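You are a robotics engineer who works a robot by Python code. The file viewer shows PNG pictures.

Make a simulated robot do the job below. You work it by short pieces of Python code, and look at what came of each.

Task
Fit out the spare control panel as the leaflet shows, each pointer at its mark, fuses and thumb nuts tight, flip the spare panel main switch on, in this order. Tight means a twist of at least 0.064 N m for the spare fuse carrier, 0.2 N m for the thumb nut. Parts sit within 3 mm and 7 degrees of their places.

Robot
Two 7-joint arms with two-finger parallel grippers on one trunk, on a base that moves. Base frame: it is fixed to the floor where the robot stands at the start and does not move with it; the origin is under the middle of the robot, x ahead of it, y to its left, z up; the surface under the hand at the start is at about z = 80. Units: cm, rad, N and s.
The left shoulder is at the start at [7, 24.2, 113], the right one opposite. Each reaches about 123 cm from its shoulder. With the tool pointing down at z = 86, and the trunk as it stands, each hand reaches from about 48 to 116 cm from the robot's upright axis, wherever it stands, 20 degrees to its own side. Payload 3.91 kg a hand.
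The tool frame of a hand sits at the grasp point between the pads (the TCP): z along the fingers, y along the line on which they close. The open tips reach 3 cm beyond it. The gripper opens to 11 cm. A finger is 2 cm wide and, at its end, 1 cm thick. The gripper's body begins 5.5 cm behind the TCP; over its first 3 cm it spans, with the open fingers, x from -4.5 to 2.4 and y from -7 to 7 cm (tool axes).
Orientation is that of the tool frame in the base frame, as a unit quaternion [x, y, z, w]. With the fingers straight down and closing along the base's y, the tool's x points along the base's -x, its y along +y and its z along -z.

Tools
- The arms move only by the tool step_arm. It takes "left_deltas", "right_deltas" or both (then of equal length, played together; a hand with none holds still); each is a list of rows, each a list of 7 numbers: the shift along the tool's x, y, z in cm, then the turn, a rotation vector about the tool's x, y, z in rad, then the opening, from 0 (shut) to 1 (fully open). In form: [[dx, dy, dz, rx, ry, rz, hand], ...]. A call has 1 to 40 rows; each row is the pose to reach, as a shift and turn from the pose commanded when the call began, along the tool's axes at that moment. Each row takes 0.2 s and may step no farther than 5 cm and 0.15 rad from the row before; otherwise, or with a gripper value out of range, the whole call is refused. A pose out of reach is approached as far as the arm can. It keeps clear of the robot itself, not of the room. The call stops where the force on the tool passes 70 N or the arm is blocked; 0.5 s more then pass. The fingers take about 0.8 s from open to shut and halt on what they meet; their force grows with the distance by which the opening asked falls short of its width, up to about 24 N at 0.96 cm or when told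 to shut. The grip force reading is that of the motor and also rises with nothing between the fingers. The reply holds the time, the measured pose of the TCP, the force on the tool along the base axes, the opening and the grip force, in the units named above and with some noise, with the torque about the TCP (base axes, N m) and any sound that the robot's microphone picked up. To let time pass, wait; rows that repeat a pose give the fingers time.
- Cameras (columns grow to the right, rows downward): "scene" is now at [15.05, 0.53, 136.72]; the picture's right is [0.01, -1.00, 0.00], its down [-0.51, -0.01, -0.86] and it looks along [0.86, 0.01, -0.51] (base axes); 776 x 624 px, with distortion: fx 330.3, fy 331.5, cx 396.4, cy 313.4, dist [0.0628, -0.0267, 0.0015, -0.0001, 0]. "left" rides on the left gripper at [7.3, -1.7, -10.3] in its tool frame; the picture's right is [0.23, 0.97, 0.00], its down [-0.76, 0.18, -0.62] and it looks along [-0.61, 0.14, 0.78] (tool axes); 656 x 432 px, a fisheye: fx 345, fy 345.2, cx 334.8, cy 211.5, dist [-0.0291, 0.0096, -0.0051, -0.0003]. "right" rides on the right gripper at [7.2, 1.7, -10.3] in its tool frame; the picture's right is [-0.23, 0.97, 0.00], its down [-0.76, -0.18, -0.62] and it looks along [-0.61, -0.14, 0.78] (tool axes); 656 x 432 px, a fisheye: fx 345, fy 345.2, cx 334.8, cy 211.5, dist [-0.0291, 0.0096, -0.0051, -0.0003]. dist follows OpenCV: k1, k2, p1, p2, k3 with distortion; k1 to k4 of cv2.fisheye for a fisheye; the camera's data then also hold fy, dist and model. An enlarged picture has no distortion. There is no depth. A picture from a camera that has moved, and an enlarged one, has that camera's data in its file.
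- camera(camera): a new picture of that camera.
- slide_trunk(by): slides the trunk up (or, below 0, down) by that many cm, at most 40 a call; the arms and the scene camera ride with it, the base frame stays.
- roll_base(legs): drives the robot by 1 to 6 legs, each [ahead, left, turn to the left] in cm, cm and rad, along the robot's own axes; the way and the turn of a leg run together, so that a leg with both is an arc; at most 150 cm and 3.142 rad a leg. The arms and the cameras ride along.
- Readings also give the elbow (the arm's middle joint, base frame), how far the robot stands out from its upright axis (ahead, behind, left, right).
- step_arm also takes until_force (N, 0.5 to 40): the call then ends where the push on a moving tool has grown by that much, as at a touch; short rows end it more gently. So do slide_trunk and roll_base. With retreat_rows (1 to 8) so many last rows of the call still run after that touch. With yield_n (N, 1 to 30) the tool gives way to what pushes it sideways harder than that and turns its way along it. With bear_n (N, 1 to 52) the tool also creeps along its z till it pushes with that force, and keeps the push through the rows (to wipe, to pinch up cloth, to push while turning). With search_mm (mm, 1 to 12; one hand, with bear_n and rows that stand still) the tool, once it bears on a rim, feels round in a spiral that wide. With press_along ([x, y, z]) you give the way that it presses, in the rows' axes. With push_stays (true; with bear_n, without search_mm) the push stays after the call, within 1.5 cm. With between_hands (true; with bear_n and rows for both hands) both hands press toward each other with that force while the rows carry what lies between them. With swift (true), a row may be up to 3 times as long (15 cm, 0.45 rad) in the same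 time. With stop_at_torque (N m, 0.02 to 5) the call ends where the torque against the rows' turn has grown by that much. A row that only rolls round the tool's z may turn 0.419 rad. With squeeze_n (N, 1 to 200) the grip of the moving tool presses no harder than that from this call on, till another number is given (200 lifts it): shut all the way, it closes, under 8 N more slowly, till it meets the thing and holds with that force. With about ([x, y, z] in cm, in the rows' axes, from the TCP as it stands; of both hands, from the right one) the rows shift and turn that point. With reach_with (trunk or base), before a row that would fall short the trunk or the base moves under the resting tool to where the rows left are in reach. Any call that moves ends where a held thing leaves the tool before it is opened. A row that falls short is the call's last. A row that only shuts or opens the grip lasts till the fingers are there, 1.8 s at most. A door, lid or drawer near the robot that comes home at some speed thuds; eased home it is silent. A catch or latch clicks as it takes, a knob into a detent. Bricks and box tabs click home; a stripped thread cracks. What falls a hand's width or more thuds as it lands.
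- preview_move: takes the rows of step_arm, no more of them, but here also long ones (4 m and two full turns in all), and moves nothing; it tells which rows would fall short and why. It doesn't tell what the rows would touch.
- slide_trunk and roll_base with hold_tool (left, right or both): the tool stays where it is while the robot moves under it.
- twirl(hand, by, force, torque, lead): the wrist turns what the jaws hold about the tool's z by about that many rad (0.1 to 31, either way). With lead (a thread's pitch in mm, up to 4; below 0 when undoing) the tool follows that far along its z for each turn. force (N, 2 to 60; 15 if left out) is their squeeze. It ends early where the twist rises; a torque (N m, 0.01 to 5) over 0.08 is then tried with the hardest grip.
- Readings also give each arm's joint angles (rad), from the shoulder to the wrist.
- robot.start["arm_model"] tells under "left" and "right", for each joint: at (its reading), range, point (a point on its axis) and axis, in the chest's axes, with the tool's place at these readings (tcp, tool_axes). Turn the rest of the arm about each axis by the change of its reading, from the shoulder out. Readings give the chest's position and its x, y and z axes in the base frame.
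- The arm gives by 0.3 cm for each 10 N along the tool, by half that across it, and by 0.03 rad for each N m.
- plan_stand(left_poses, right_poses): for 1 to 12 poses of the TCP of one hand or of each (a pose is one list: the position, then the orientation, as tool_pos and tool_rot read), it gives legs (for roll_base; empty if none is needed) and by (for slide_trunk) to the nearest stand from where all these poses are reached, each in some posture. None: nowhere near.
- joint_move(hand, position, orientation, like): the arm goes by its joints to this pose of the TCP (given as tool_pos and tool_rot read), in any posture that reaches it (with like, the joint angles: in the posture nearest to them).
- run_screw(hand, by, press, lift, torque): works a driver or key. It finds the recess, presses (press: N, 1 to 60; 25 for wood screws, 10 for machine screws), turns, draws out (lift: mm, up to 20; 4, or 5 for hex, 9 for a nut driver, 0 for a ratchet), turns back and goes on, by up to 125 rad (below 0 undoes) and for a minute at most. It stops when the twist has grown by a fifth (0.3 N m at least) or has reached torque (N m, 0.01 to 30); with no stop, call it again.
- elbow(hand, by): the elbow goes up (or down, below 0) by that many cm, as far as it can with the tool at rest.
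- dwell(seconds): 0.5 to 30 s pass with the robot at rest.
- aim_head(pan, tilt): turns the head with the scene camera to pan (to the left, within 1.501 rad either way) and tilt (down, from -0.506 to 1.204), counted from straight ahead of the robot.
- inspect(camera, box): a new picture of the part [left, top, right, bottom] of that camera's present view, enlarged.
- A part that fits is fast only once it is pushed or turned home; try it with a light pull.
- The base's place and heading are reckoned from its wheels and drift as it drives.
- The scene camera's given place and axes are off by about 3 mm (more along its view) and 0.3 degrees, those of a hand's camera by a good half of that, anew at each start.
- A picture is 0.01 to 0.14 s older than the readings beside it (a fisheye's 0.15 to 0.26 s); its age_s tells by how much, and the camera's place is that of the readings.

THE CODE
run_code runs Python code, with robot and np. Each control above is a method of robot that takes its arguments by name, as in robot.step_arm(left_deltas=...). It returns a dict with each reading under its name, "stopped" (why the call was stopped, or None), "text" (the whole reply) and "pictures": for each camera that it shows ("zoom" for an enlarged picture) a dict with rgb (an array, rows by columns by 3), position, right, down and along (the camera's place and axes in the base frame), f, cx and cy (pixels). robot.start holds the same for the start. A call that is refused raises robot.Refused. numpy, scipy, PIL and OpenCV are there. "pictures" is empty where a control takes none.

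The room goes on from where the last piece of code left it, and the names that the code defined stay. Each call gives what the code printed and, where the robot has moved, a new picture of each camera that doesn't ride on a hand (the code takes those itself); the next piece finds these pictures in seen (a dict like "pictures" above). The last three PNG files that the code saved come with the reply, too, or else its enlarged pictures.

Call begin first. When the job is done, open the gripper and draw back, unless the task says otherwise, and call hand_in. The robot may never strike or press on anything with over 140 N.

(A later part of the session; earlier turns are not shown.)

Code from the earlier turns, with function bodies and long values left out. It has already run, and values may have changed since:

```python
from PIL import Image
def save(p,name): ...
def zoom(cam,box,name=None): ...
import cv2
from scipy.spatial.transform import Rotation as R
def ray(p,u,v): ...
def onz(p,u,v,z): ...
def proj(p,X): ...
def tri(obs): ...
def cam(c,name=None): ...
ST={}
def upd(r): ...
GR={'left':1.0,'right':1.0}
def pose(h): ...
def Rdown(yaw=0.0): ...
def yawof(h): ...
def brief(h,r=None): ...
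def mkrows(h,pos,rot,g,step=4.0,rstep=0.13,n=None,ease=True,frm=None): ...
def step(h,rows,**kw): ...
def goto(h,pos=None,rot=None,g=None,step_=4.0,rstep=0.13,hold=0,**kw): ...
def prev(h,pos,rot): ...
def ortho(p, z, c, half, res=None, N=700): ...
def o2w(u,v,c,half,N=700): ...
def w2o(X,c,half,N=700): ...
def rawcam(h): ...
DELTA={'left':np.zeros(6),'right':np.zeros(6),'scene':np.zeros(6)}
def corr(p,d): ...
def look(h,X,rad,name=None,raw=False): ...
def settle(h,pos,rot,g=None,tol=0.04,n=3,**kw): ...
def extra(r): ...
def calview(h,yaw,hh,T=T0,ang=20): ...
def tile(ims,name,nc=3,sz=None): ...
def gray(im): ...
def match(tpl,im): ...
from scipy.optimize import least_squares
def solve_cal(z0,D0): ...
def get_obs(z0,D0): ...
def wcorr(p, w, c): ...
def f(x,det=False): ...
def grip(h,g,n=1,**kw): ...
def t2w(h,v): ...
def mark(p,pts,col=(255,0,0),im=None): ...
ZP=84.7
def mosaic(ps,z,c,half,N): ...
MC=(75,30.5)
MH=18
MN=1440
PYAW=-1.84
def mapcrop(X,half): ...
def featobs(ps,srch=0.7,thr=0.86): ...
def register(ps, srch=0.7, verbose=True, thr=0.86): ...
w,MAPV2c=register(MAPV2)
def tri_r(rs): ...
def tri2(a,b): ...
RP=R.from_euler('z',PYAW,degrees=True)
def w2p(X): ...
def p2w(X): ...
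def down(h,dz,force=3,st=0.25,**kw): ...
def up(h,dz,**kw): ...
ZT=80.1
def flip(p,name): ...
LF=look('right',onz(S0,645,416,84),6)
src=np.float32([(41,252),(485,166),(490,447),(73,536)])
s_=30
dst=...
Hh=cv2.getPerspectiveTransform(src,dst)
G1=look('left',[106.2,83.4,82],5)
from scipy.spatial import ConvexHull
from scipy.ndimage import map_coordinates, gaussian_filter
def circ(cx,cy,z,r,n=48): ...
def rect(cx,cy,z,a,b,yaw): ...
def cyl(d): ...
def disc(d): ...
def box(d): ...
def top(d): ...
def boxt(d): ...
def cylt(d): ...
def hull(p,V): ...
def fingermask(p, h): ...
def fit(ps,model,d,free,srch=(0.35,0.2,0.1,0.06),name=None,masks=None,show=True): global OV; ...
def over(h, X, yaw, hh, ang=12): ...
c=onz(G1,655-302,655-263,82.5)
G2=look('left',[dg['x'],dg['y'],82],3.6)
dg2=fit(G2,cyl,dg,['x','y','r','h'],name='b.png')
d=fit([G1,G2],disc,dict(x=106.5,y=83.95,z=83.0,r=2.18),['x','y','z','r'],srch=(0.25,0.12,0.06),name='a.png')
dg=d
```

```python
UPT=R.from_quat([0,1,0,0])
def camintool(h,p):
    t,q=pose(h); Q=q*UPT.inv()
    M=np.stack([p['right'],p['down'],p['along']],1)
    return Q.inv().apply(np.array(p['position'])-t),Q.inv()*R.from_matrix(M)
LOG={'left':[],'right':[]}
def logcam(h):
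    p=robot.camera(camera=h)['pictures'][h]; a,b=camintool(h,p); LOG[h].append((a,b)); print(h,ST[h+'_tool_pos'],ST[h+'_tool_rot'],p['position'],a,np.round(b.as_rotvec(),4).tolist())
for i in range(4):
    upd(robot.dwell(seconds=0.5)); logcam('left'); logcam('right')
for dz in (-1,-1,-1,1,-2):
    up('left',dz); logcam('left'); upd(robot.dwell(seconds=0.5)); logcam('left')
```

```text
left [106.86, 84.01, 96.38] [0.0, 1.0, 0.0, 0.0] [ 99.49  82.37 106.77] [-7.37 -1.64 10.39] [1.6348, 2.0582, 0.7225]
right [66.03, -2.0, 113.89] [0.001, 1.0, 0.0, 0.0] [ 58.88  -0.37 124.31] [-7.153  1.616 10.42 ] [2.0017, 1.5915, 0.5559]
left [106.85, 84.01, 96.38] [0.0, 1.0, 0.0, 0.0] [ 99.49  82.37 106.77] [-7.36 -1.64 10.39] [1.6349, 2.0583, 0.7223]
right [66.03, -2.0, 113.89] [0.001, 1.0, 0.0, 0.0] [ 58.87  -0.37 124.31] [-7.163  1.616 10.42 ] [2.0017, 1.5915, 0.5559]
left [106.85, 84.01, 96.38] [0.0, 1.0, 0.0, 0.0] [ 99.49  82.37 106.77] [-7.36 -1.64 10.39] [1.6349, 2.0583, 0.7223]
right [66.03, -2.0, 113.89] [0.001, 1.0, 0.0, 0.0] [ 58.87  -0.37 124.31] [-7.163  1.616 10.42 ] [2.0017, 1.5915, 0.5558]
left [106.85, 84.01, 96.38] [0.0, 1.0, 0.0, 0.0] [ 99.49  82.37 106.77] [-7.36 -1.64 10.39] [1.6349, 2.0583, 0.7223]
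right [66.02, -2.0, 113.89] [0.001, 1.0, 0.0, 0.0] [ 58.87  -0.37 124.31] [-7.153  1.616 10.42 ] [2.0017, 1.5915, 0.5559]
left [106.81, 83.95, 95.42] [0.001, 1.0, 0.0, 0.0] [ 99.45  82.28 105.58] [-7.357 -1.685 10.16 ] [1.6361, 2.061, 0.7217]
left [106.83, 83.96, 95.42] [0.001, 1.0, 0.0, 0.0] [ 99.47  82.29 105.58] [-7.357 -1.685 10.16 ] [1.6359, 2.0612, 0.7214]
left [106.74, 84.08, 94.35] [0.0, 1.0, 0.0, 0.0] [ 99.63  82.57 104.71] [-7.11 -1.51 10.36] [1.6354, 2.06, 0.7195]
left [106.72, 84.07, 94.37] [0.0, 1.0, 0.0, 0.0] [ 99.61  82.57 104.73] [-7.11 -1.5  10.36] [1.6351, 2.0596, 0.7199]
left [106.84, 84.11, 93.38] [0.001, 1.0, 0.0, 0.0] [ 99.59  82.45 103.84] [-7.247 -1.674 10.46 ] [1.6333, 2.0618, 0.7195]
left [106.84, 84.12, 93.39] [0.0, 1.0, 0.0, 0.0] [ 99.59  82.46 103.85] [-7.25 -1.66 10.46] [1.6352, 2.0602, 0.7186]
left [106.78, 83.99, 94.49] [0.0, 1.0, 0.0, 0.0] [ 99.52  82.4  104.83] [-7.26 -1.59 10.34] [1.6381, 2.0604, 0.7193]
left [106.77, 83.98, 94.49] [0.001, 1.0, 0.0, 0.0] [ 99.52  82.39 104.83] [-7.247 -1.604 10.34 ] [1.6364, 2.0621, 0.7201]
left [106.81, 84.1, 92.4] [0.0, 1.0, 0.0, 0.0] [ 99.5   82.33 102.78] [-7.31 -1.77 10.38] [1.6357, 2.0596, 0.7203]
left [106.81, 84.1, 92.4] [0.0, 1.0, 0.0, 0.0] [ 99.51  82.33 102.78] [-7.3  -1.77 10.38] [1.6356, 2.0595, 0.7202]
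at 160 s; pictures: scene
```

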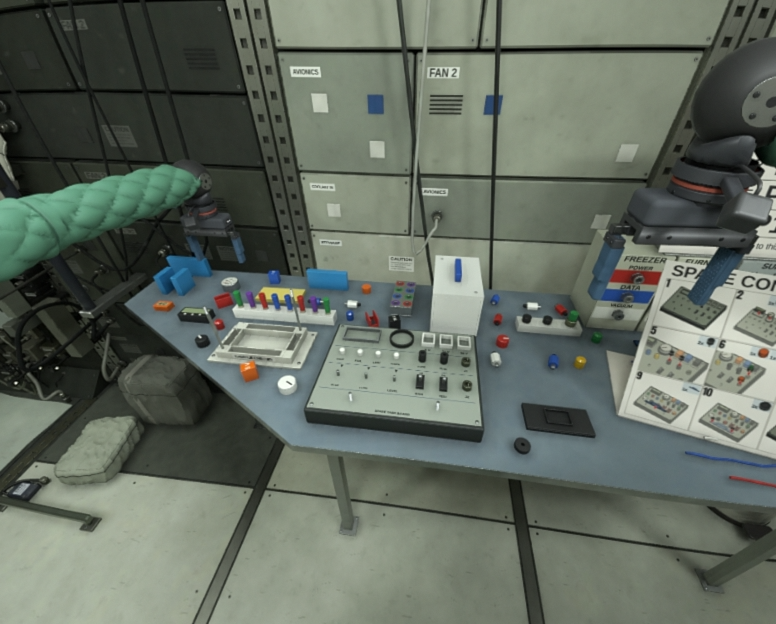

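```python
CT={}
a=np.mean([LOG['left'][i][0] for i in(0,4,6,8,10,12)],0); print(a)
CT['left']=(np.array([-7.29,-1.66,10.34]),R.concatenate([l[1] for l in LOG['left']]).mean())
CT['right']=(np.array([-7.2,1.66,10.34]),R.concatenate([l[1] for l in LOG['right']]).mean())
for h in CT:
    M=CT[h][1].as_matrix(); print(h,np.round(M.T,4).tolist())
    CT[h]=(CT[h][0]+M@DELTA[h][:3],CT[h][1]*R.from_rotvec(DELTA[h][3:])); print(CT[h][0],np.round(CT[h][1].as_matrix().T,4).tolist())
def intool(h,p):
    q=dict(p); M=CT[h][1].as_matrix(); q['position']=CT[h][0].copy(); q['right'],q['down'],q['along']=M[:,0],M[:,1],M[:,2]; return q
FISH={h:{k:v for k,v in cam(h).items() if k!='rgb'} for h in CT}
def lookt(h,X,rad,name=None):
    # X in the upright hand frame (x ahead = -tool x, y left, z up)
    pc=intool(h,FISH[h]); uv=proj(pc,X); s=max(rad/np.linalg.norm(np.array(X)-pc['position'])*345,20)
    p=zoom(h,[max(0,uv[0]-s),max(0,uv[1]-s),min(656,uv[0]+s),min(432,uv[1]+s)],name)
    return intool(h,p)
def planeimg(p,o,eu,ev,half,N=500):
    t=(np.arange(N)-(N-1)/2)*2*half/N; uu,vv=np.meshgrid(t,t)
    X=np.array(o)+uu[...,None]*np.array(eu)+vv[...,None]*np.array(ev)
    uv=proj(p,X.reshape(-1,3)).reshape(N,N,2).astype(np.float32)
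    return cv2.remap(p['rgb'],uv[...,0],uv[...,1],cv2.INTER_CUBIC)
up('left',3)
FP={}
ims=[]
for h in('left','right'):
    g=ST[h+'_finger_gap']/2
    for s in(1,-1):
        p=lookt(h,[0,s*g,-1],3); FP[h,s]=(p,g); im=planeimg(p,[0,s*g,-1],[1,0,0],[0,0,-1],2.5)
        im=np.clip(im.astype(float)*2,0,255).astype(np.uint8)
        for xx in(150,250,350): im[::4,xx]=(255,0,0)
        im[450,::4]=(255,0,0); im[150,::4]=(255,0,0); ims.append(im)
tile(ims,'a.png',nc=2)
```

```text
[-7.276 -1.645 10.348]
left [[-0.2265, 0.974, -0.0006], [0.7612, 0.1774, 0.6238], [0.6077, 0.1408, -0.7816]]
[-7.202 -1.695 10.348] [[-0.2264, 0.974, -0.0003], [0.7602, 0.1769, 0.6252], [0.609, 0.1413, -0.7805]]
right [[0.2259, 0.9741, -0.0015], [0.7614, -0.1756, 0.6241], [0.6077, -0.1421, -0.7814]]
[-7.219  1.722 10.342] [[0.225, 0.9743, -0.0019], [0.761, -0.1745, 0.6249], [0.6085, -0.1421, -0.7807]]
at 161 s; pictures: scene, a.png
```

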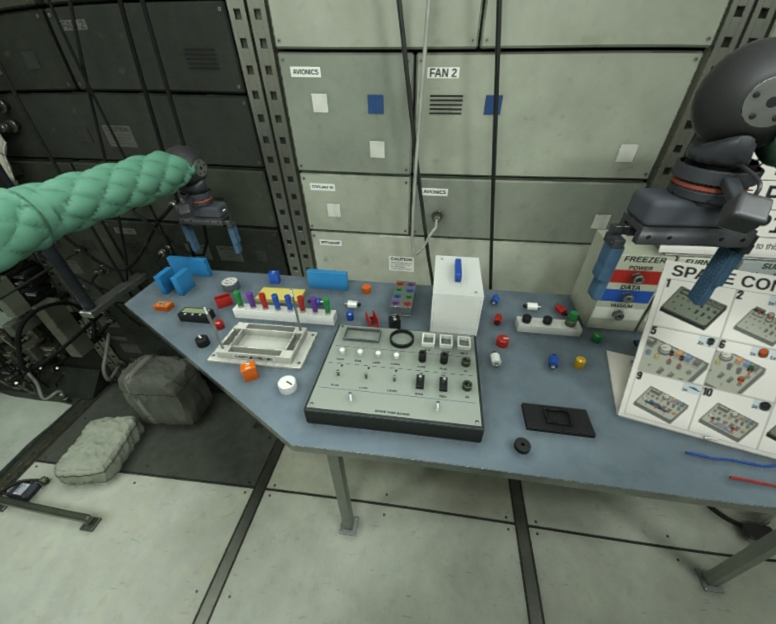

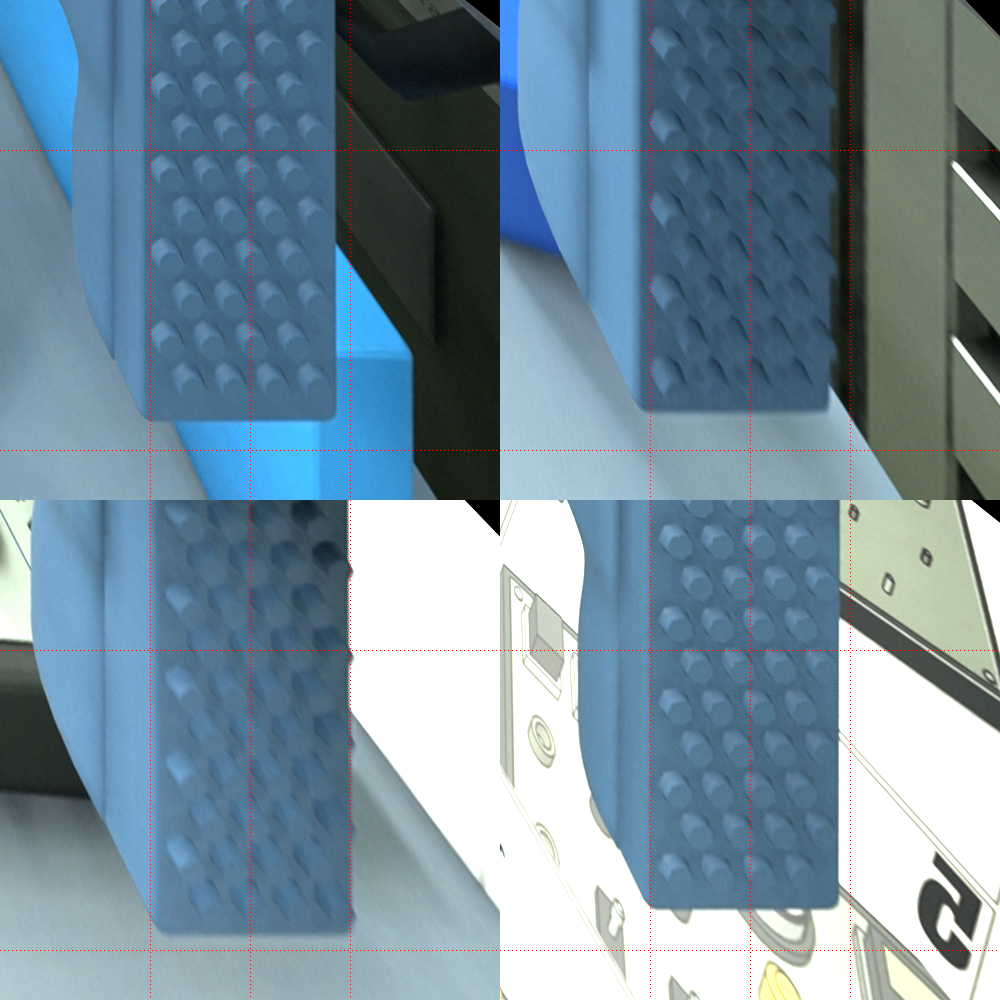

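```python
CT['left']=(np.array([-7.18,-1.70,10.35]),CT['left'][1]); CT['right']=(np.array([-7.28,1.78,10.34]),CT['right'][1])
TIP=2.83
def w2h(h,X): t,q=pose(h); return (q*UPT.inv()).inv().apply(np.array(X,float)-t)
def h2w(h,X): t,q=pose(h); return (q*UPT.inv()).apply(np.array(X,float))+t
def relrows(h,dx=0,dy=0,dz=0,dyaw=0,g=None,st=2.0,rst=0.12,hold=0):
    g=GR[h] if g is None else g
    n=int(max(1,np.ceil(max(np.linalg.norm([dx,dy,dz])/st,abs(np.radians(dyaw))/rst))))
    rows=[[float(-dx*t),float(dy*t),float(-dz*t),0,0,float(-np.radians(dyaw)*t),float(g)] for t in np.arange(1,n+1)/n]
    return rows+[rows[-1]]*hold
def rel(h,dx=0,dy=0,dz=0,dyaw=0,g=None,st=2.0,rst=0.12,hold=0,**kw):
    return step(h,relrows(h,dx,dy,dz,dyaw,g,st,rst,hold),**kw)
def wait(s=0.5): return upd(robot.dwell(seconds=s))
def fmask(p,h,gap=None):
    m=np.zeros(p['rgb'].shape[:2],np.uint8); g=(ST[h+'_finger_gap'] if gap is None else gap)/2
    for s in(-1,1):
        V=[[a*wd,s*(g+b),c] for a in(-1,1) for (b,c,wd) in((-0.05,-2.9,1.05),(1.15,-2.9,1.05),(1.6,-0.8,1.1),(-0.05,5,1.1),(2.0,5,1.2))]
        cv2.fillConvexPoly(m,np.clip(hull(p,np.array(V))[0],-5000,5000).astype(np.int32),1)
    return m
def toh(h,d):
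    X=w2h(h,[d['x'],d['y'],d['z']]); e=dict(d,x=X[0],y=X[1],z=X[2])
    if 'yaw' in d: e['yaw']=(d['yaw']-yawof(h)+180)%360-180
    return e
def meas(h,model,d,free,rad=None,name=None,srch=(0.3,0.15,0.08,0.05)):
    if rad is None: rad=(d['r'] if 'r' in d else max(d['a'],d['b'])/2)*1.15+0.9
    p=lookt(h,[d['x'],d['y'],d['z']+d.get('h',0)/2],rad); global LP; LP=p
    return fit(p,model,d,free,srch=srch,name=name,masks=[fmask(p,h)])
dg=dict(x=106.63,y=84.0,z=82.78,r=2.2)
goto('left',[dg['x'],dg['y'],89],Rdown(-2),g=6.8/11); wait(); brief('left')
e=meas('left',disc,toh('left',dg),['x','y','z'],name='a.png'); print(toh('left',dg))
```

```text
left pos [106.63  83.83  88.91] yaw -1.9 zax [ 0.002 -0.002 -1.   ] F [ 0.3  0.4 -0.3] T [ 0.02  0.01 -0.01] gap 6.76 gf 0.0 stop None
fit {'x': 0.194, 'y': -0.134, 'z': -6.55, 'r': 2.2} n 1 med 0.000 inl 1.00
{'x': np.float64(-0.01824277135353617), 'y': np.float64(0.18194950269471757), 'z': np.float64(-6.129629807725948), 'r': 2.2}
at 163 s; pictures: scene, a.png
```

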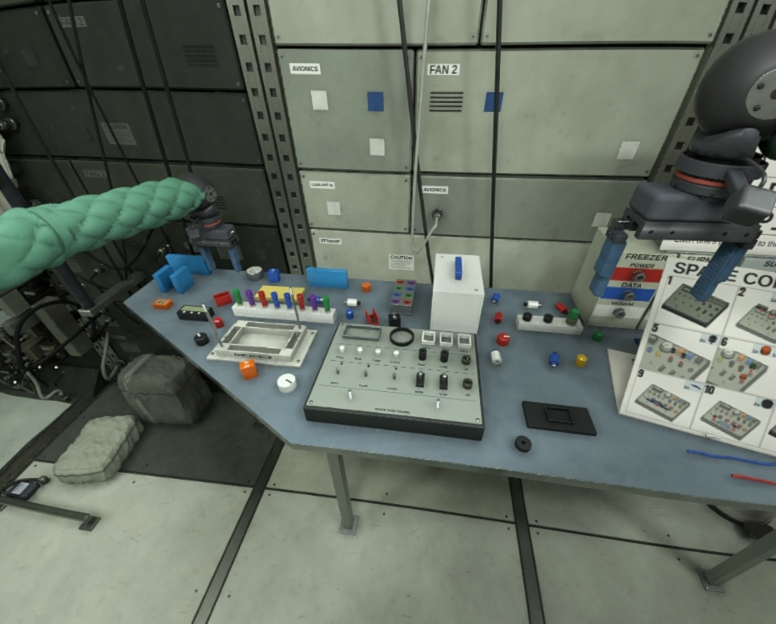

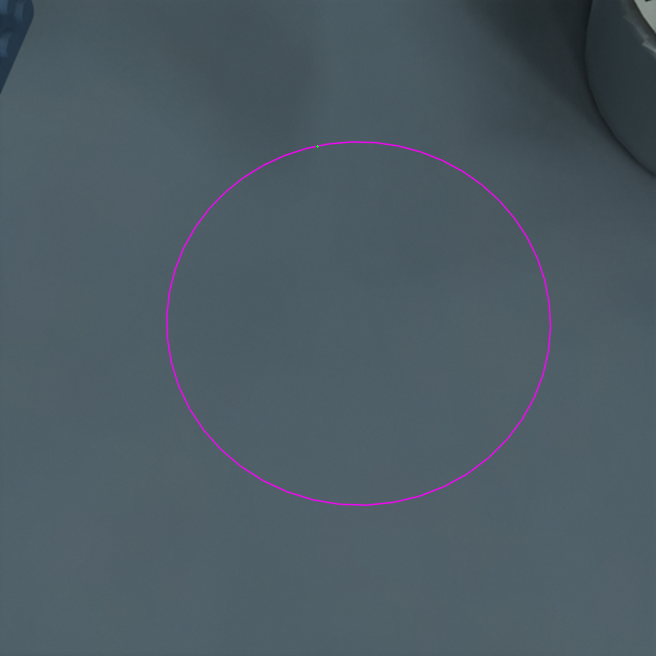

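```python
print(ST['text'])
a=cam('left','a.png')
rel('left',dz=10,g=1.0); wait(); brief('left')
b=cam('left','b.png'); zoom('scene',[180,230,310,330],'c.png')
```

```text
time: 162.9
left_tool_pos: [106.63, 83.83, 88.91]
left_tool_rot: [0.017, 1.0, -0.001, 0.001]
left_contact_force: [0.3, 0.4, -0.3]
left_mean force: [0.08, 0.08, -0.02]
left_wrist_torque: [0.02, 0.01, -0.01]
left_finger_gap: 6.76
left_gripper_force: 0.0
left_joint angles: [1.559, 0.885, -1.66, 1.058, 1.611, -1.471, 0.14]
left_elbow: [56.1, 88.47, 112.55]
right_tool_pos: [66.03, -2.0, 113.89]
right_tool_rot: [0.001, 1.0, 0.0, 0.0]
right_contact_force: [0.2, 0.1, -0.8]
right_mean force: [0.48, -0.24, -0.21]
right_wrist_torque: [0.0, 0.0, -0.02]
right_finger_gap: 10.96
right_gripper_force: 0.0
right_joint angles: [1.635, 1.094, -1.185, 2.29, -1.253, 1.878, -1.892]
right_elbow: [46.58, -45.67, 116.76]
trunk travel left (down, up): [-58.3, 35.7]
robot x, y, heading: [12.25, 25.23, 0.004]
stands out: [99.3, 27.0, 72.0, 79.3]
chest position: [13.07, 25.04, 113.86]
chest axes: [[1.0, -0.0007, -0.0087], [0.0007, 1.0, -0.0004], [0.0087, 0.0004, 1.0]]
head pan, tilt: [0.098, 0.649]
left pos [106.68  83.94  99.01] yaw -1.9 zax [-0.002 -0.002 -1.   ] F [ 1.2 -1.2 -0.3] T [ 0.01  0.01 -0.02] gap 10.96 gf 0.1 stop None
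at 165 s; pictures: scene, a.png, b.png, c.png
```

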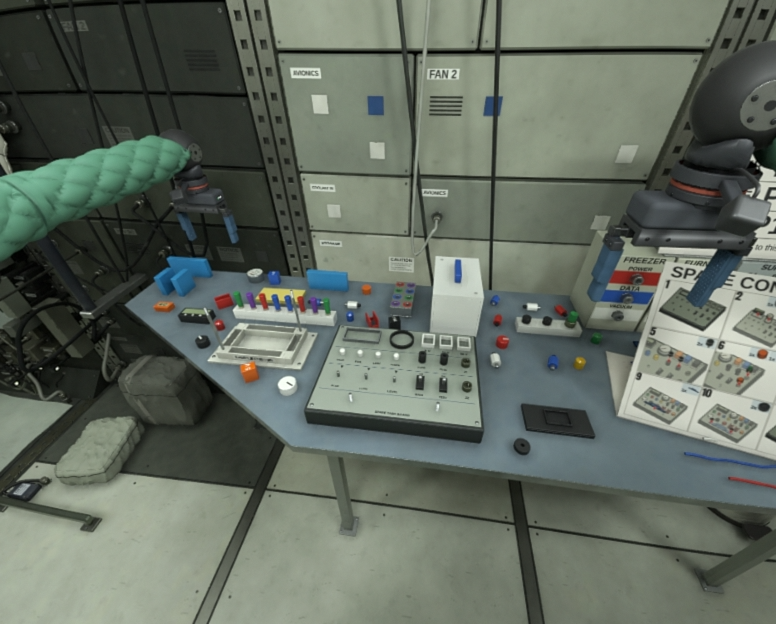

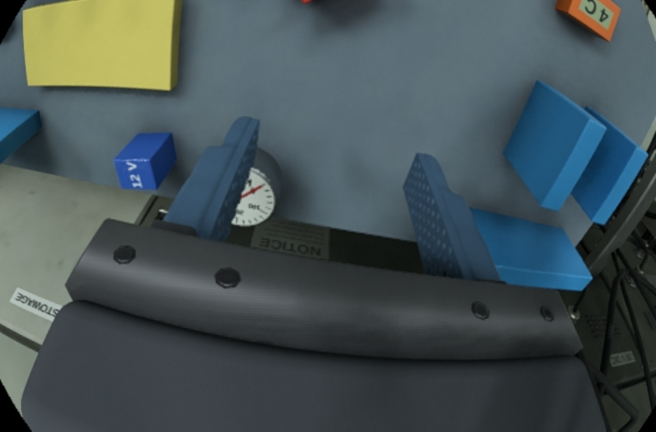

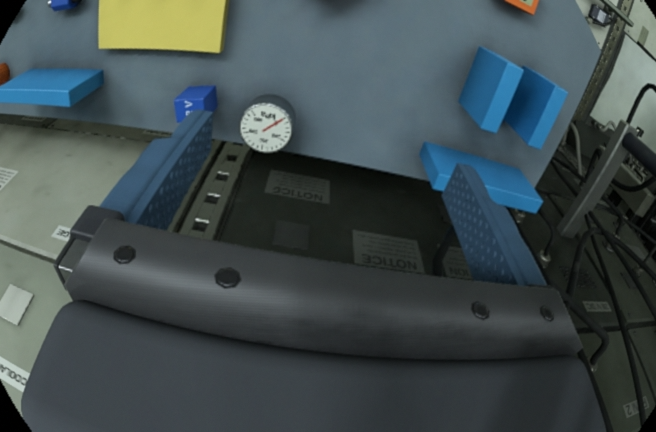

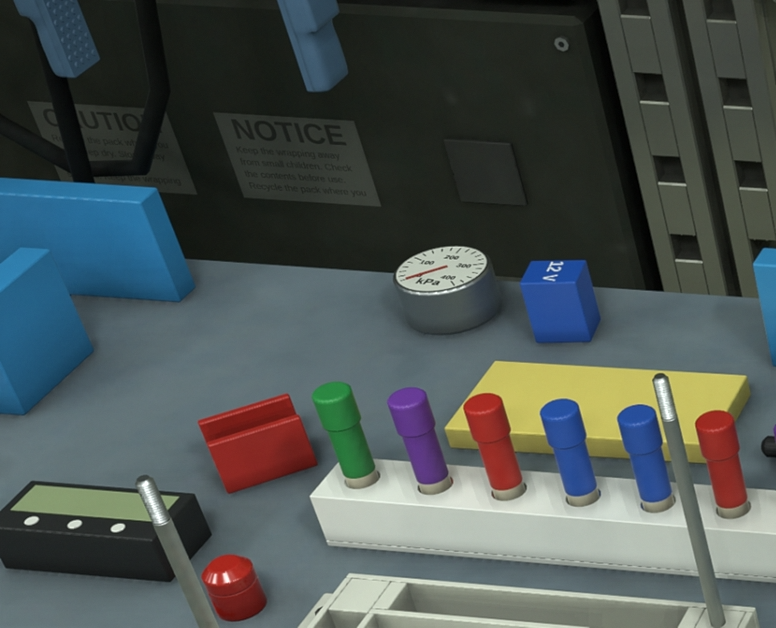

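```python
ac=corr(a,DELTA['left']);bc=corr(b,DELTA['left'])
print('wall',tri([(ac,291,248),(bc,298,197)]),'edge',onz(bc,350,166,ZT),onz(bc,230,143,ZT))
c=onz(bc,266,127,82.78); print(c)
G3=look('left',c,4); dg=fit(G3,disc,dict(x=c[0],y=c[1],z=82.78,r=2.2),['x','y','z'],name='a.png')
Image.fromarray(ortho(G3,dg['z'],(dg['x'],dg['y']),3)).save('b.png')
prev('left',[dg['x'],dg['y'],84.1],Rdown(-2)); prev('left',[dg['x'],dg['y'],84.1],Rdown(88)); prev('left',[dg['x'],dg['y'],84.1],Rdown(40))
print(onz(bc,191,102,83))
zoom('scene',[130,110,280,260],'c.png')
```

```text
wall (array([126.842,  82.876,  72.329]), [0.010646222626276186, 0.010646222626296305]) edge [116.314  87.326  80.1  ] [115.854  75.28   80.1  ]
[112.289  79.044  82.78 ]
fit {'x': 112.535, 'y': 79.045, 'z': 82.79, 'r': 2.2} n 120 med 0.001 inl 1.00
every row is in reach
every row is in reach
every row is in reach
[110.719  72.263  83.   ]
at 165 s; pictures: scene, a.png, b.png, c.png
```

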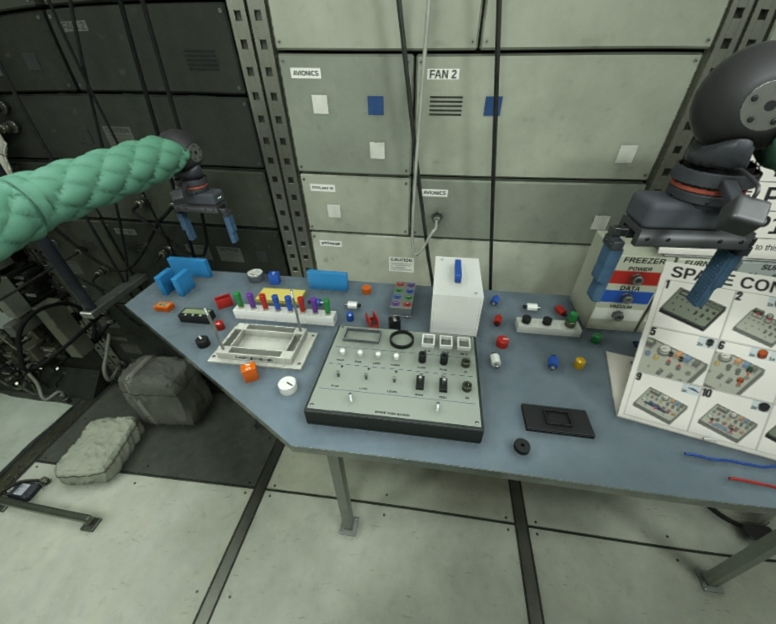

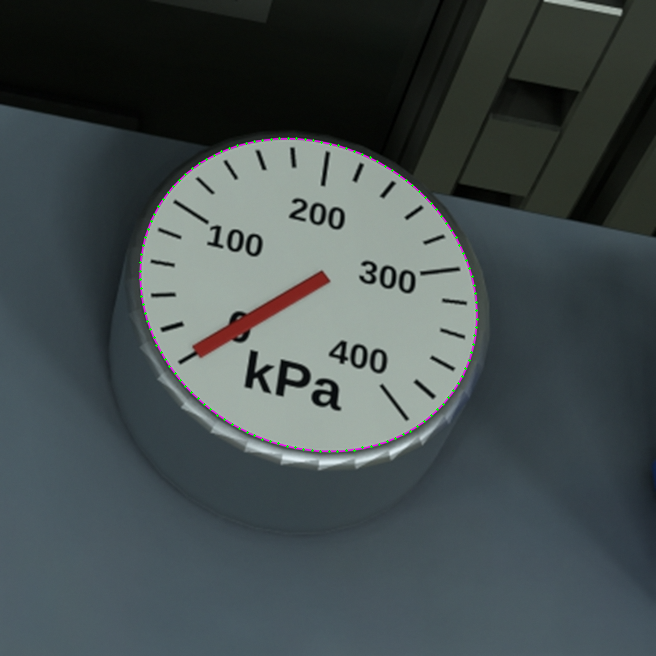

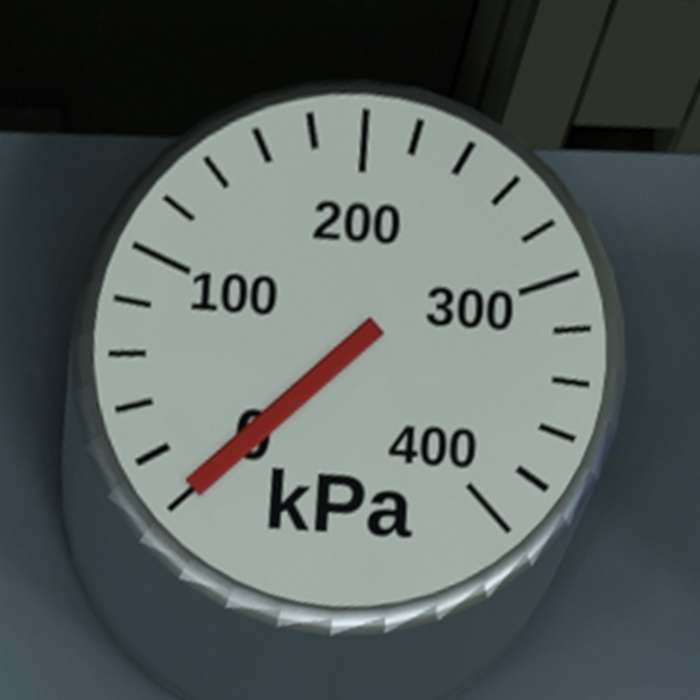

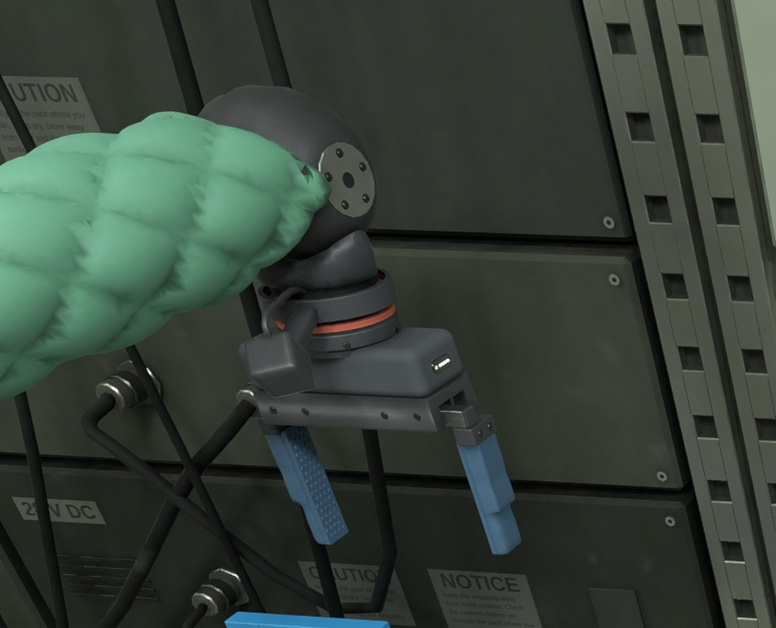

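```python
goto('left',[dg['x'],dg['y'],95],Rdown(15),g=6.3/11); goto('left',[dg['x'],dg['y'],88.5],Rdown(15)); wait(); brief('left')
e=meas('left',disc,toh('left',dg),['x','y','z'],name='a.png'); print(toh('left',dg)); cam('left','b.png')
```

```text
left pos [112.43  78.89  88.7 ] yaw 15.2 zax [ 0.001  0.004 -1.   ] F [-0.3 -0.8 -0.5] T [-0.02  0.01 -0.01] gap 6.26 gf 0.1 stop None
fit {'x': 0.193, 'y': 0.074, 'z': -5.916, 'r': 2.2} n 120 med 0.001 inl 1.00
{'x': np.float64(0.12702981507766523), 'y': np.float64(0.09991848600170337), 'z': np.float64(-5.910318644578466), 'r': 2.2}
at 167 s; pictures: scene, a.png, b.png
```

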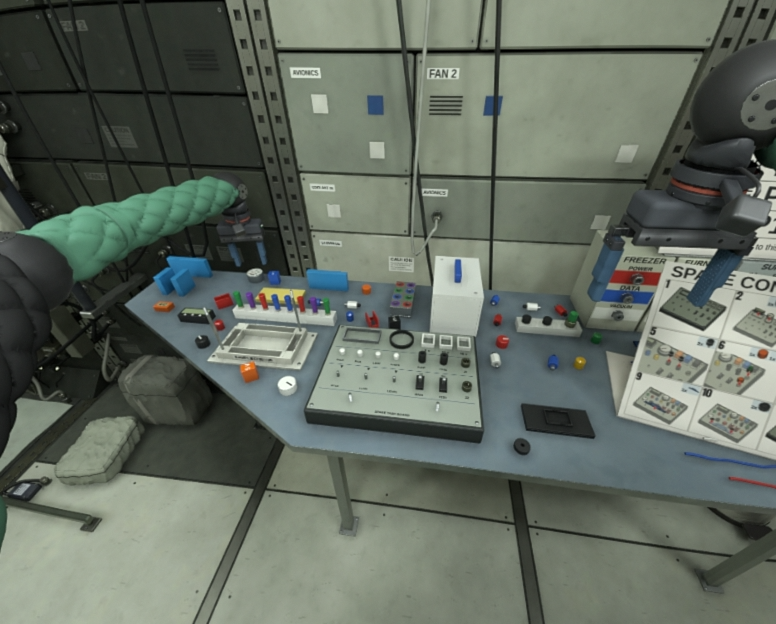

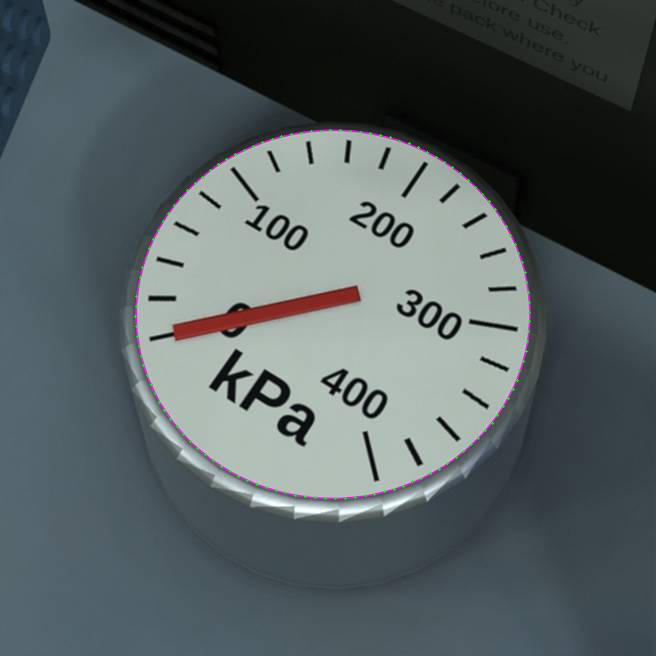

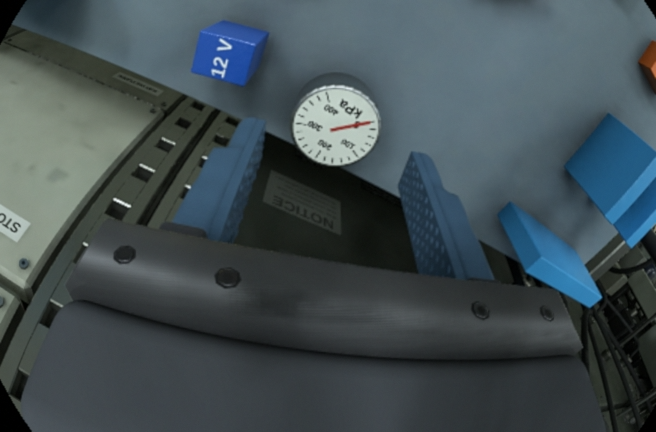

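```python
def approach(h,model,e,free,zt,name=None,yaw=False,tx=0.0):
    # bring the part to (tx,0,zt) in the hand frame
    dyaw=e['yaw'] if yaw else 0
    r=rel(h,e['x']-tx,e['y'],0,dyaw); r=rel(h,0,0,e['z']-zt,st=0.5,until_force=5)
    if r['stopped']: brief(h); return None
    wait(); e=dict(e,x=tx,y=0,z=zt)
    if yaw: e['yaw']=0
    e=meas(h,model,e,free,name=name)
    if np.hypot(e['x']-tx,e['y'])>0.04 and np.hypot(e['x']-tx,e['y'])<0.4:
        rel(h,e['x']-tx,e['y'],0,hold=1); wait(); e=meas(h,model,dict(e,x=tx,y=0),free,name=name)
    return e
e=approach('left',disc,e,['x','y','z'],-1.35); brief('left')
if e:
    grip('left',0.0); wait(); brief('left')
    e=meas('left',disc,e,['x','y','z'])
    rel('left',dz=6); wait(); brief('left')
    e=meas('left',disc,e,['x','y','z'],name='a.png')
    Image.fromarray(ortho(LP,e['z'],(e['x'],e['y']),3)).save('b.png')
```

```text
fit {'x': 0.054, 'y': 0.052, 'z': -1.253, 'r': 2.2} n 120 med 0.000 inl 1.00
fit {'x': -0.001, 'y': -0.051, 'z': -1.219, 'r': 2.2} n 120 med 0.000 inl 1.00
left pos [112.63  79.07  84.06] yaw 15.2 zax [ 0.001  0.004 -1.   ] F [-0.1  0.5  0.3] T [-0.04  0.01 -0.01] gap 6.26 gf 0.1 stop None
left pos [112.67  79.07  84.05] yaw 15.2 zax [-0.     0.002 -1.   ] F [0.4 0.7 0.6] T [ 0.07 -0.02 -0.03] gap 4.67 gf 24.5 stop None
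fit {'x': -0.046, 'y': 0.004, 'z': -1.203, 'r': 2.2} n 103 med 0.001 inl 1.00
left pos [112.59  79.1   89.86] yaw 15.4 zax [-0.001  0.004 -1.   ] F [ 0.   0.3 -0.5] T [ 0.    0.   -0.02] gap 4.67 gf 23.6 stop None
fit {'x': -0.044, 'y': 0.004, 'z': -1.208, 'r': 2.2} n 103 med 0.001 inl 1.00
at 175 s; pictures: scene, a.png, b.png
```

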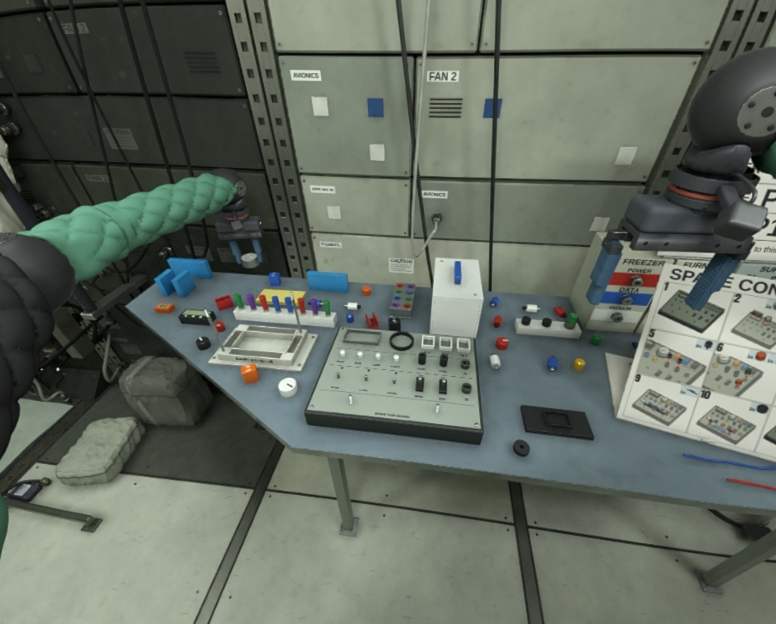

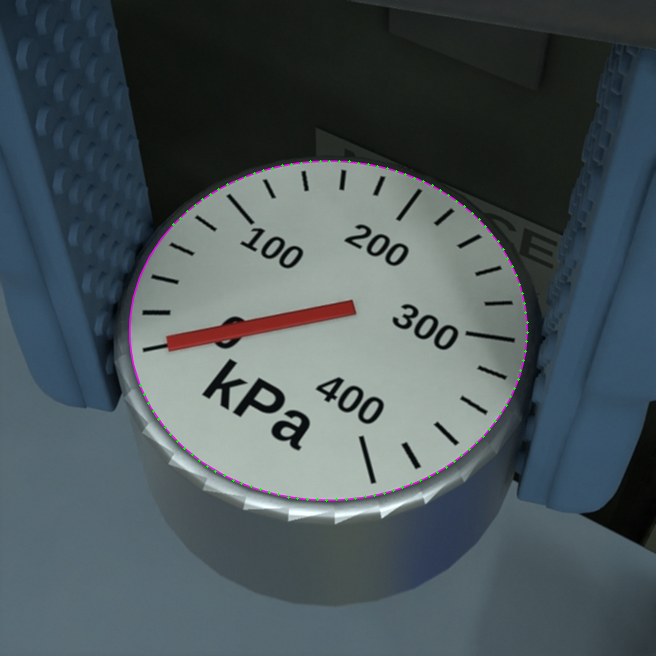

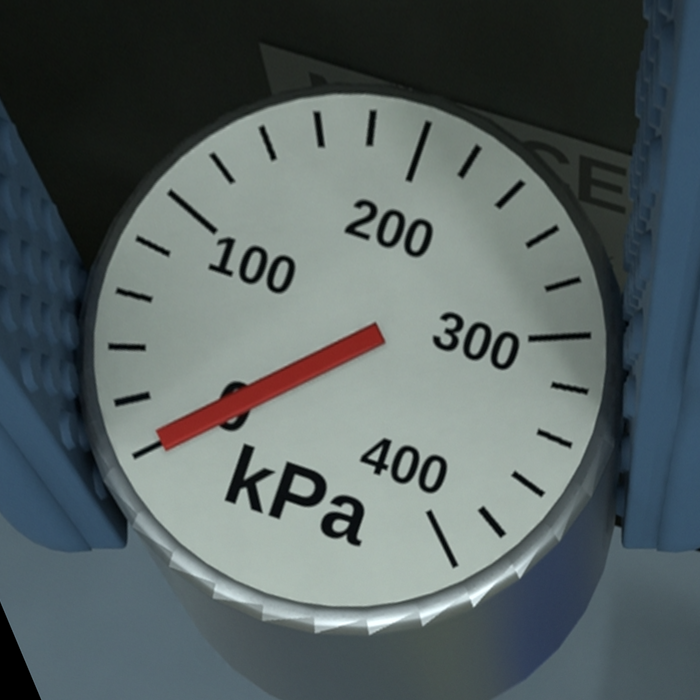

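```python
def withpose(h,p,t,Q):
    M=(Q*CT[h][1]).as_matrix(); q=dict(p); q['position']=t+Q.apply(CT[h][0]); q['right'],q['down'],q['along']=M[:,0],M[:,1],M[:,2]; return q
OFF={'left':np.zeros(3),'right':np.zeros(3)}   # map minus reading
def locate(h,boxes=((110,0,280,170),(250,0,420,170),(390,0,560,170),(230,100,440,290)),verbose=True,srch=0.6):
    t,q=pose(h); Q=q*UPT.inv(); t=t+OFF[h]
    ps=[withpose(h,zoom(h,b),t,Q) for b in boxes]
    w,pc=register(ps,srch=srch,verbose=verbose)
    if w is None: return None
    Q2=R.from_rotvec(w[3:])*Q; t2=pc[0]['position']-Q2.apply(CT[h][0])
    global LOCP; LOCP=pc
    return t2,Q2
def qyaw(Q): x=Q.apply([1,0,0]); return np.degrees(np.arctan2(x[1],x[0]))
def seat_err(h,seat,part,**kw):
    # seat: panel coords (x,y,z); part: hand coords of the part's bottom centre
    t,Q=locate(h,**kw); X=w2p(t+Q.apply(part)); d=Q.inv().apply(RP.apply(np.array(seat)-X))
    print('part at',X,'hand yaw on panel %.2f'%((qyaw(Q)-PYAW+180)%360-180),'tilt',Q.apply([0,0,1])[:2],'map-reading',t-pose(h)[0])
    return X,Q,t
def align(h,seat,part,zbot,yaw=None,tol=0.035,n=3,**kw):
    for i in range(n+1):
        X,Q,t=seat_err(h,seat,part,verbose=(i==0),**kw)
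        d=RP.apply([seat[0]-X[0],seat[1]-X[1],zbot-X[2]]); dyaw=0 if yaw is None else (yaw+PYAW-qyaw(Q)+180)%360-180
        if i==n or (np.hypot(d[0],d[1])<tol and abs(d[2])<0.25 and abs(dyaw)<0.6): break
        if np.hypot(d[0],d[1])>0.8: print('too far'); return None
        d=Q.inv().apply(d); r=rel(h,*d,dyaw,st=1.0,hold=1); wait()
    return X
def hover(h,seat,part,zbot,yaw,zsafe=100):
    Rt=Rdown(yaw+PYAW); Q=Rt*UPT.inv(); X=p2w([seat[0],seat[1],zbot])-Q.apply(part)-OFF[h]
    p,q=pose(h)
    if p[2]<zsafe-0.5: goto(h,[p[0],p[1],zsafe],q)
    y0=yawof(h); 
    goto(h,[X[0],X[1],max(zsafe-3,X[2]+3)] if False else [X[0],X[1],zsafe],Rt)
    goto(h,X+[0,0,3],Rt); goto(h,X,Rt,step_=1.5); wait(); brief(h)
part=np.array([e['x'],e['y'],e['z']-2.68]); seat=(8.31,0.49,0)
hover('left',seat,part,2.2,19.2)
X=align('left',seat,part,1.6,19.2)
cam('left','a.png'); p=lookt('left',[-1,0,-4],4.5); flip(p,'b.png')
```

```text
left pos [83.72 30.76 90.78] yaw 17.4 zax [ 0.  0. -1.] F [-0.5  0.3 -0.4] T [ 0.01 -0.01 -0.01] gap 4.67 gf 24.5 stop None
reg ['5V', 'FAIL', 'LINK', 'PASS', 'POWER', 't2'] w [ 0.185 -0.118  0.099] [0.001, 0.0001, -0.0003] rms 0.001
part at [8.397 0.577 2.294] hand yaw on panel 19.20 tilt [ 0.    -0.001] map-reading [ 0.185 -0.11   0.102]
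part at [8.312 0.478 1.629] hand yaw on panel 19.20 tilt [ 0.001 -0.001] map-reading [ 0.099 -0.036  0.207]
at 185 s; pictures: scene, a.png, b.png
```

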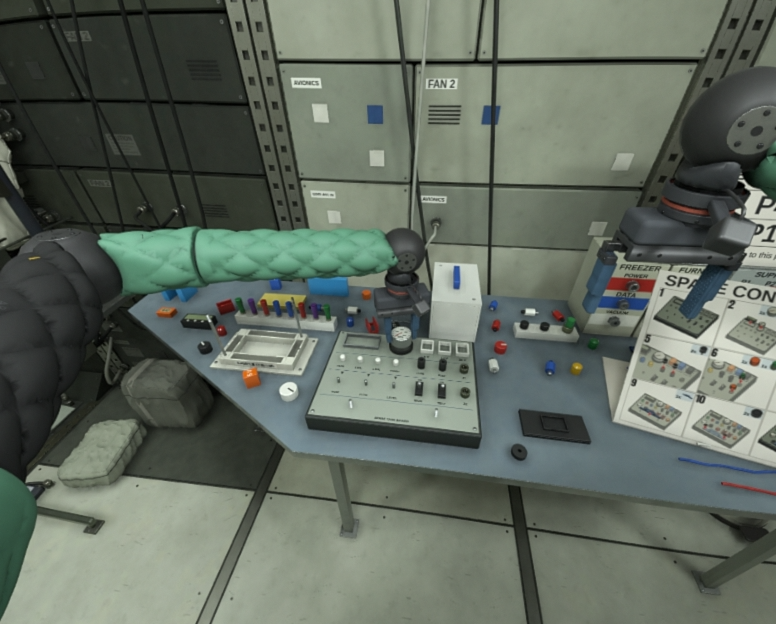

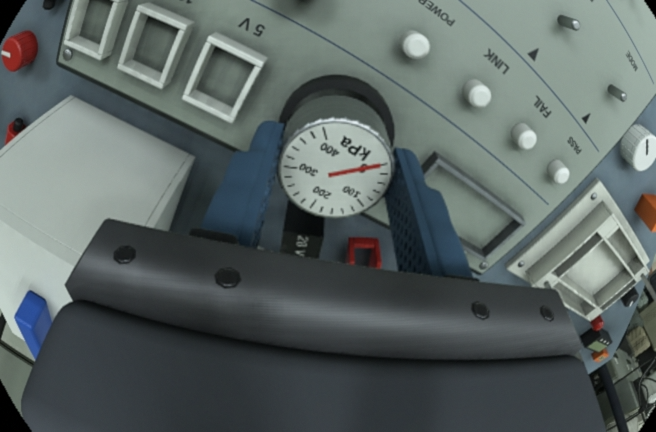

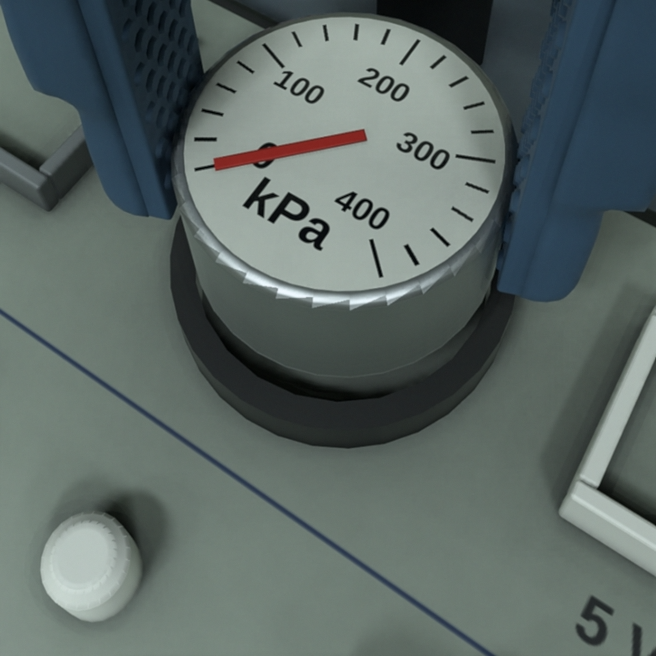

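```python
def best(ps,X):
    sc=[np.abs(proj(p,X)-np.array([328,328])).max() for p in ps]; return ps[int(np.argmin(sc))]
X0_=p2w([8.31,0.49,0.85])
dr=fit([best(MAPV2c,X0_)],disc,dict(x=X0_[0],y=X0_[1],z=X0_[2],r=2.45),['x','y','r'],srch=(0.12,0.06),name='a.png'); print(w2p([dr['x'],dr['y'],dr['z']]))
print(ST['left_elbow'],ST['chest position'],ST['trunk travel left (down, up)'])
r=rel('left',dz=-1.9,st=0.1,until_force=5); brief('left')
X,Q,t=seat_err('left',seat,part)
e=meas('left',disc,e,['x','y','z'])
p=lookt('left',[-1,0,-3],4.5); flip(p,'b.png')
```

```text
fit {'x': 83.767, 'y': 30.57, 'z': np.float64(85.55), 'r': 2.431} n 120 med 0.003 inl 0.95
[8.305 0.499 0.85 ]
[65.14, 77.57, 112.97] [13.07, 24.8, 116.6] [-60.7, 33.3]
  >> ['heard: snap', "stopped in row 19 (left hand): the force on the tool changed by as much as was asked; the commanded pose now lies on the row's line, as far along as the tool got"]
left pos [83.72 30.55 88.44] yaw 17.4 zax [ 0.002  0.    -1.   ] F [ 0.6 -0.8 -1.1] T [0.06 0.02 0.03] gap 4.67 gf 23.9 stop stopped in row 19 (left hand): the force on the tool changed by as much as was asked; the commanded pose now lies on the row's line, as far along as the tool got
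reg ['5V', 'FAIL', 'LINK', 'POWER', 't2'] w [0.084 0.012 0.177] [0.0013, 0.001, -0.0006] rms 0.001
part at [8.296 0.497 0.028] hand yaw on panel 19.18 tilt [-0.001 -0.002] map-reading [0.077 0.021 0.176]
fit {'x': -0.041, 'y': 0.003, 'z': -1.207, 'r': 2.2} n 103 med 0.000 inl 1.00
at 189 s; pictures: scene, a.png, b.png
```

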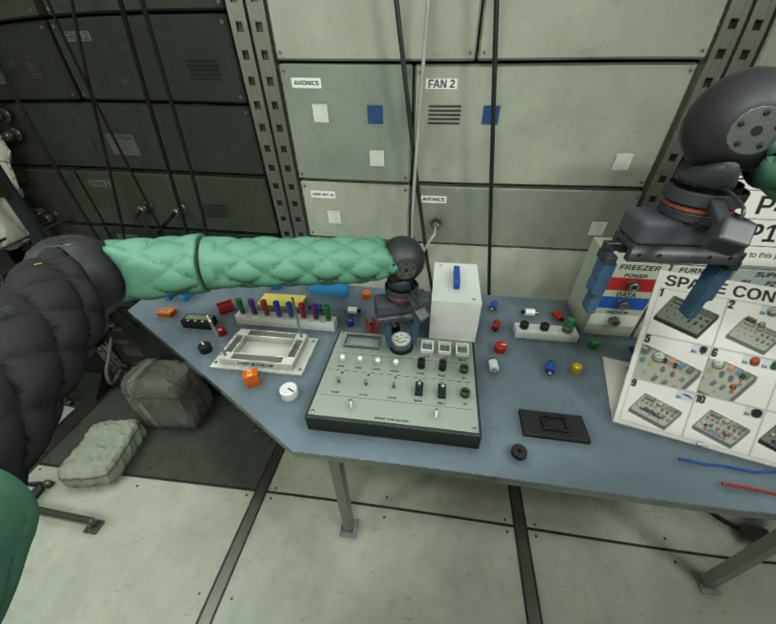

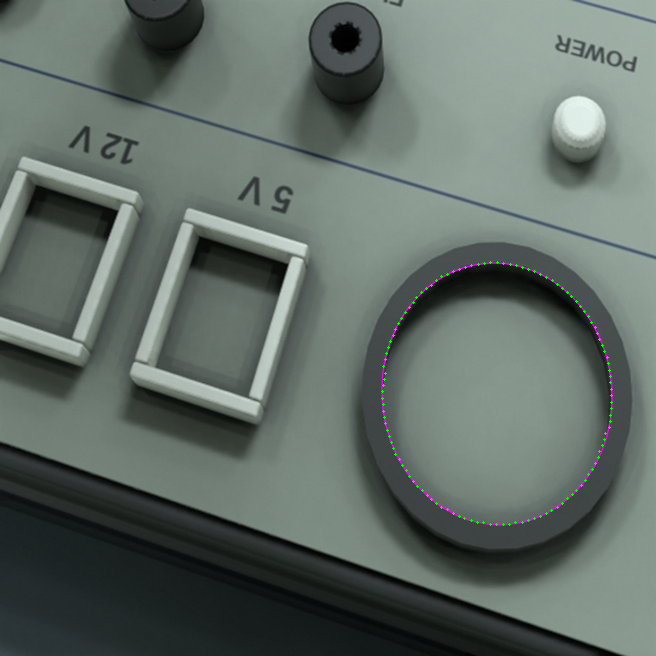

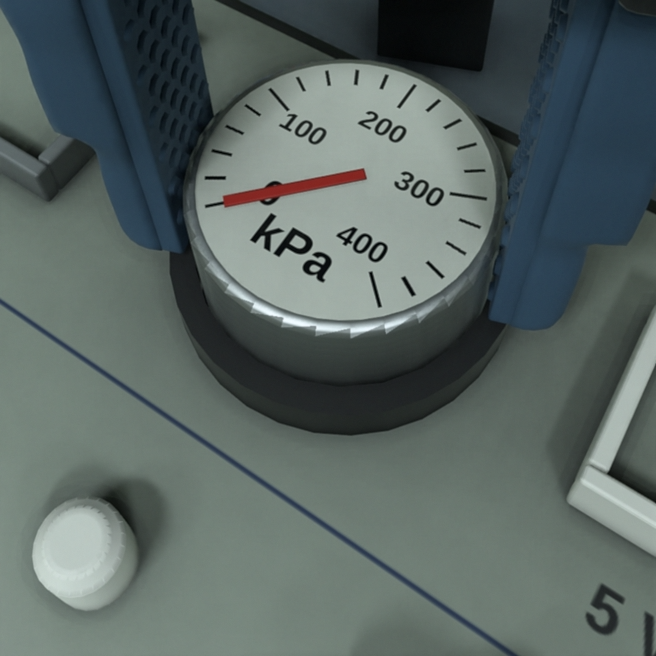

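```python
def pulltest(h,d=0.13):
    wait(); f0=ST[h+'_mean force'][2]
    rel(h,dz=d,st=0.05); wait(); f1=ST[h+'_mean force'][2]; rel(h,dz=-d); wait()
    print('pull: Fz %.1f -> %.1f -> %.1f'%(f0,f1,ST[h+'_mean force'][2]))
def release(h,extra_=0.8,lift=8):
    g=(ST[h+'_finger_gap']+extra_)/11; grip(h,g); wait(); rel(h,dz=1.5,st=0.5,until_force=5); rel(h,dz=lift-1.5); wait()
pulltest('left')
release('left',1.0,lift=12); brief('left')
goto('left',[80,32,102],Rdown(0),g=1.0); wait()
def check(h,c,half,z,name,rad=None):
    t,Q=locate(h,verbose=False)
    X=p2w([c[0],c[1],z]); p=withpose(h,lookt(h,Q.inv().apply(X-t),rad or half),t,Q)
    global CP; CP=p
    im=planeimg(p,X,RP.apply([0,-1,0]),RP.apply([-1,0,0]),half,N=660); im[330,::5]=(255,0,255); im[::5,330]=(255,0,255)
    if name: Image.fromarray(im).save(name)
    return im
check('left',(8.3,0.5),4,2.7,'a.png')
goto('left',[84,70,104],Rdown(0)); over('left',[92,85.7,82.2],0,18,ang=20); brief('left')
D1=look('left',[92,85.7,81.5],6); flip(D1,'b.png'); cam('left','c.png')
```

```text
pull: Fz -1.4 -> -2.9 -> -0.5
left pos [ 83.88  30.63 100.4 ] yaw 17.4 zax [-0.     0.002 -1.   ] F [-0.2  0.   0.3] T [-0.02 -0.03  0.  ] gap 5.69 gf 0.0 stop None
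left pos [ 89.03  85.63 100.34] yaw 0.0 zax [-0.006  0.    -1.   ] F [ 0.8 -0.1 -0.5] T [0.03 0.01 0.01] gap 11.0 gf 0.1 stop None
at 204 s; pictures: scene, a.png, b.png, c.png
```

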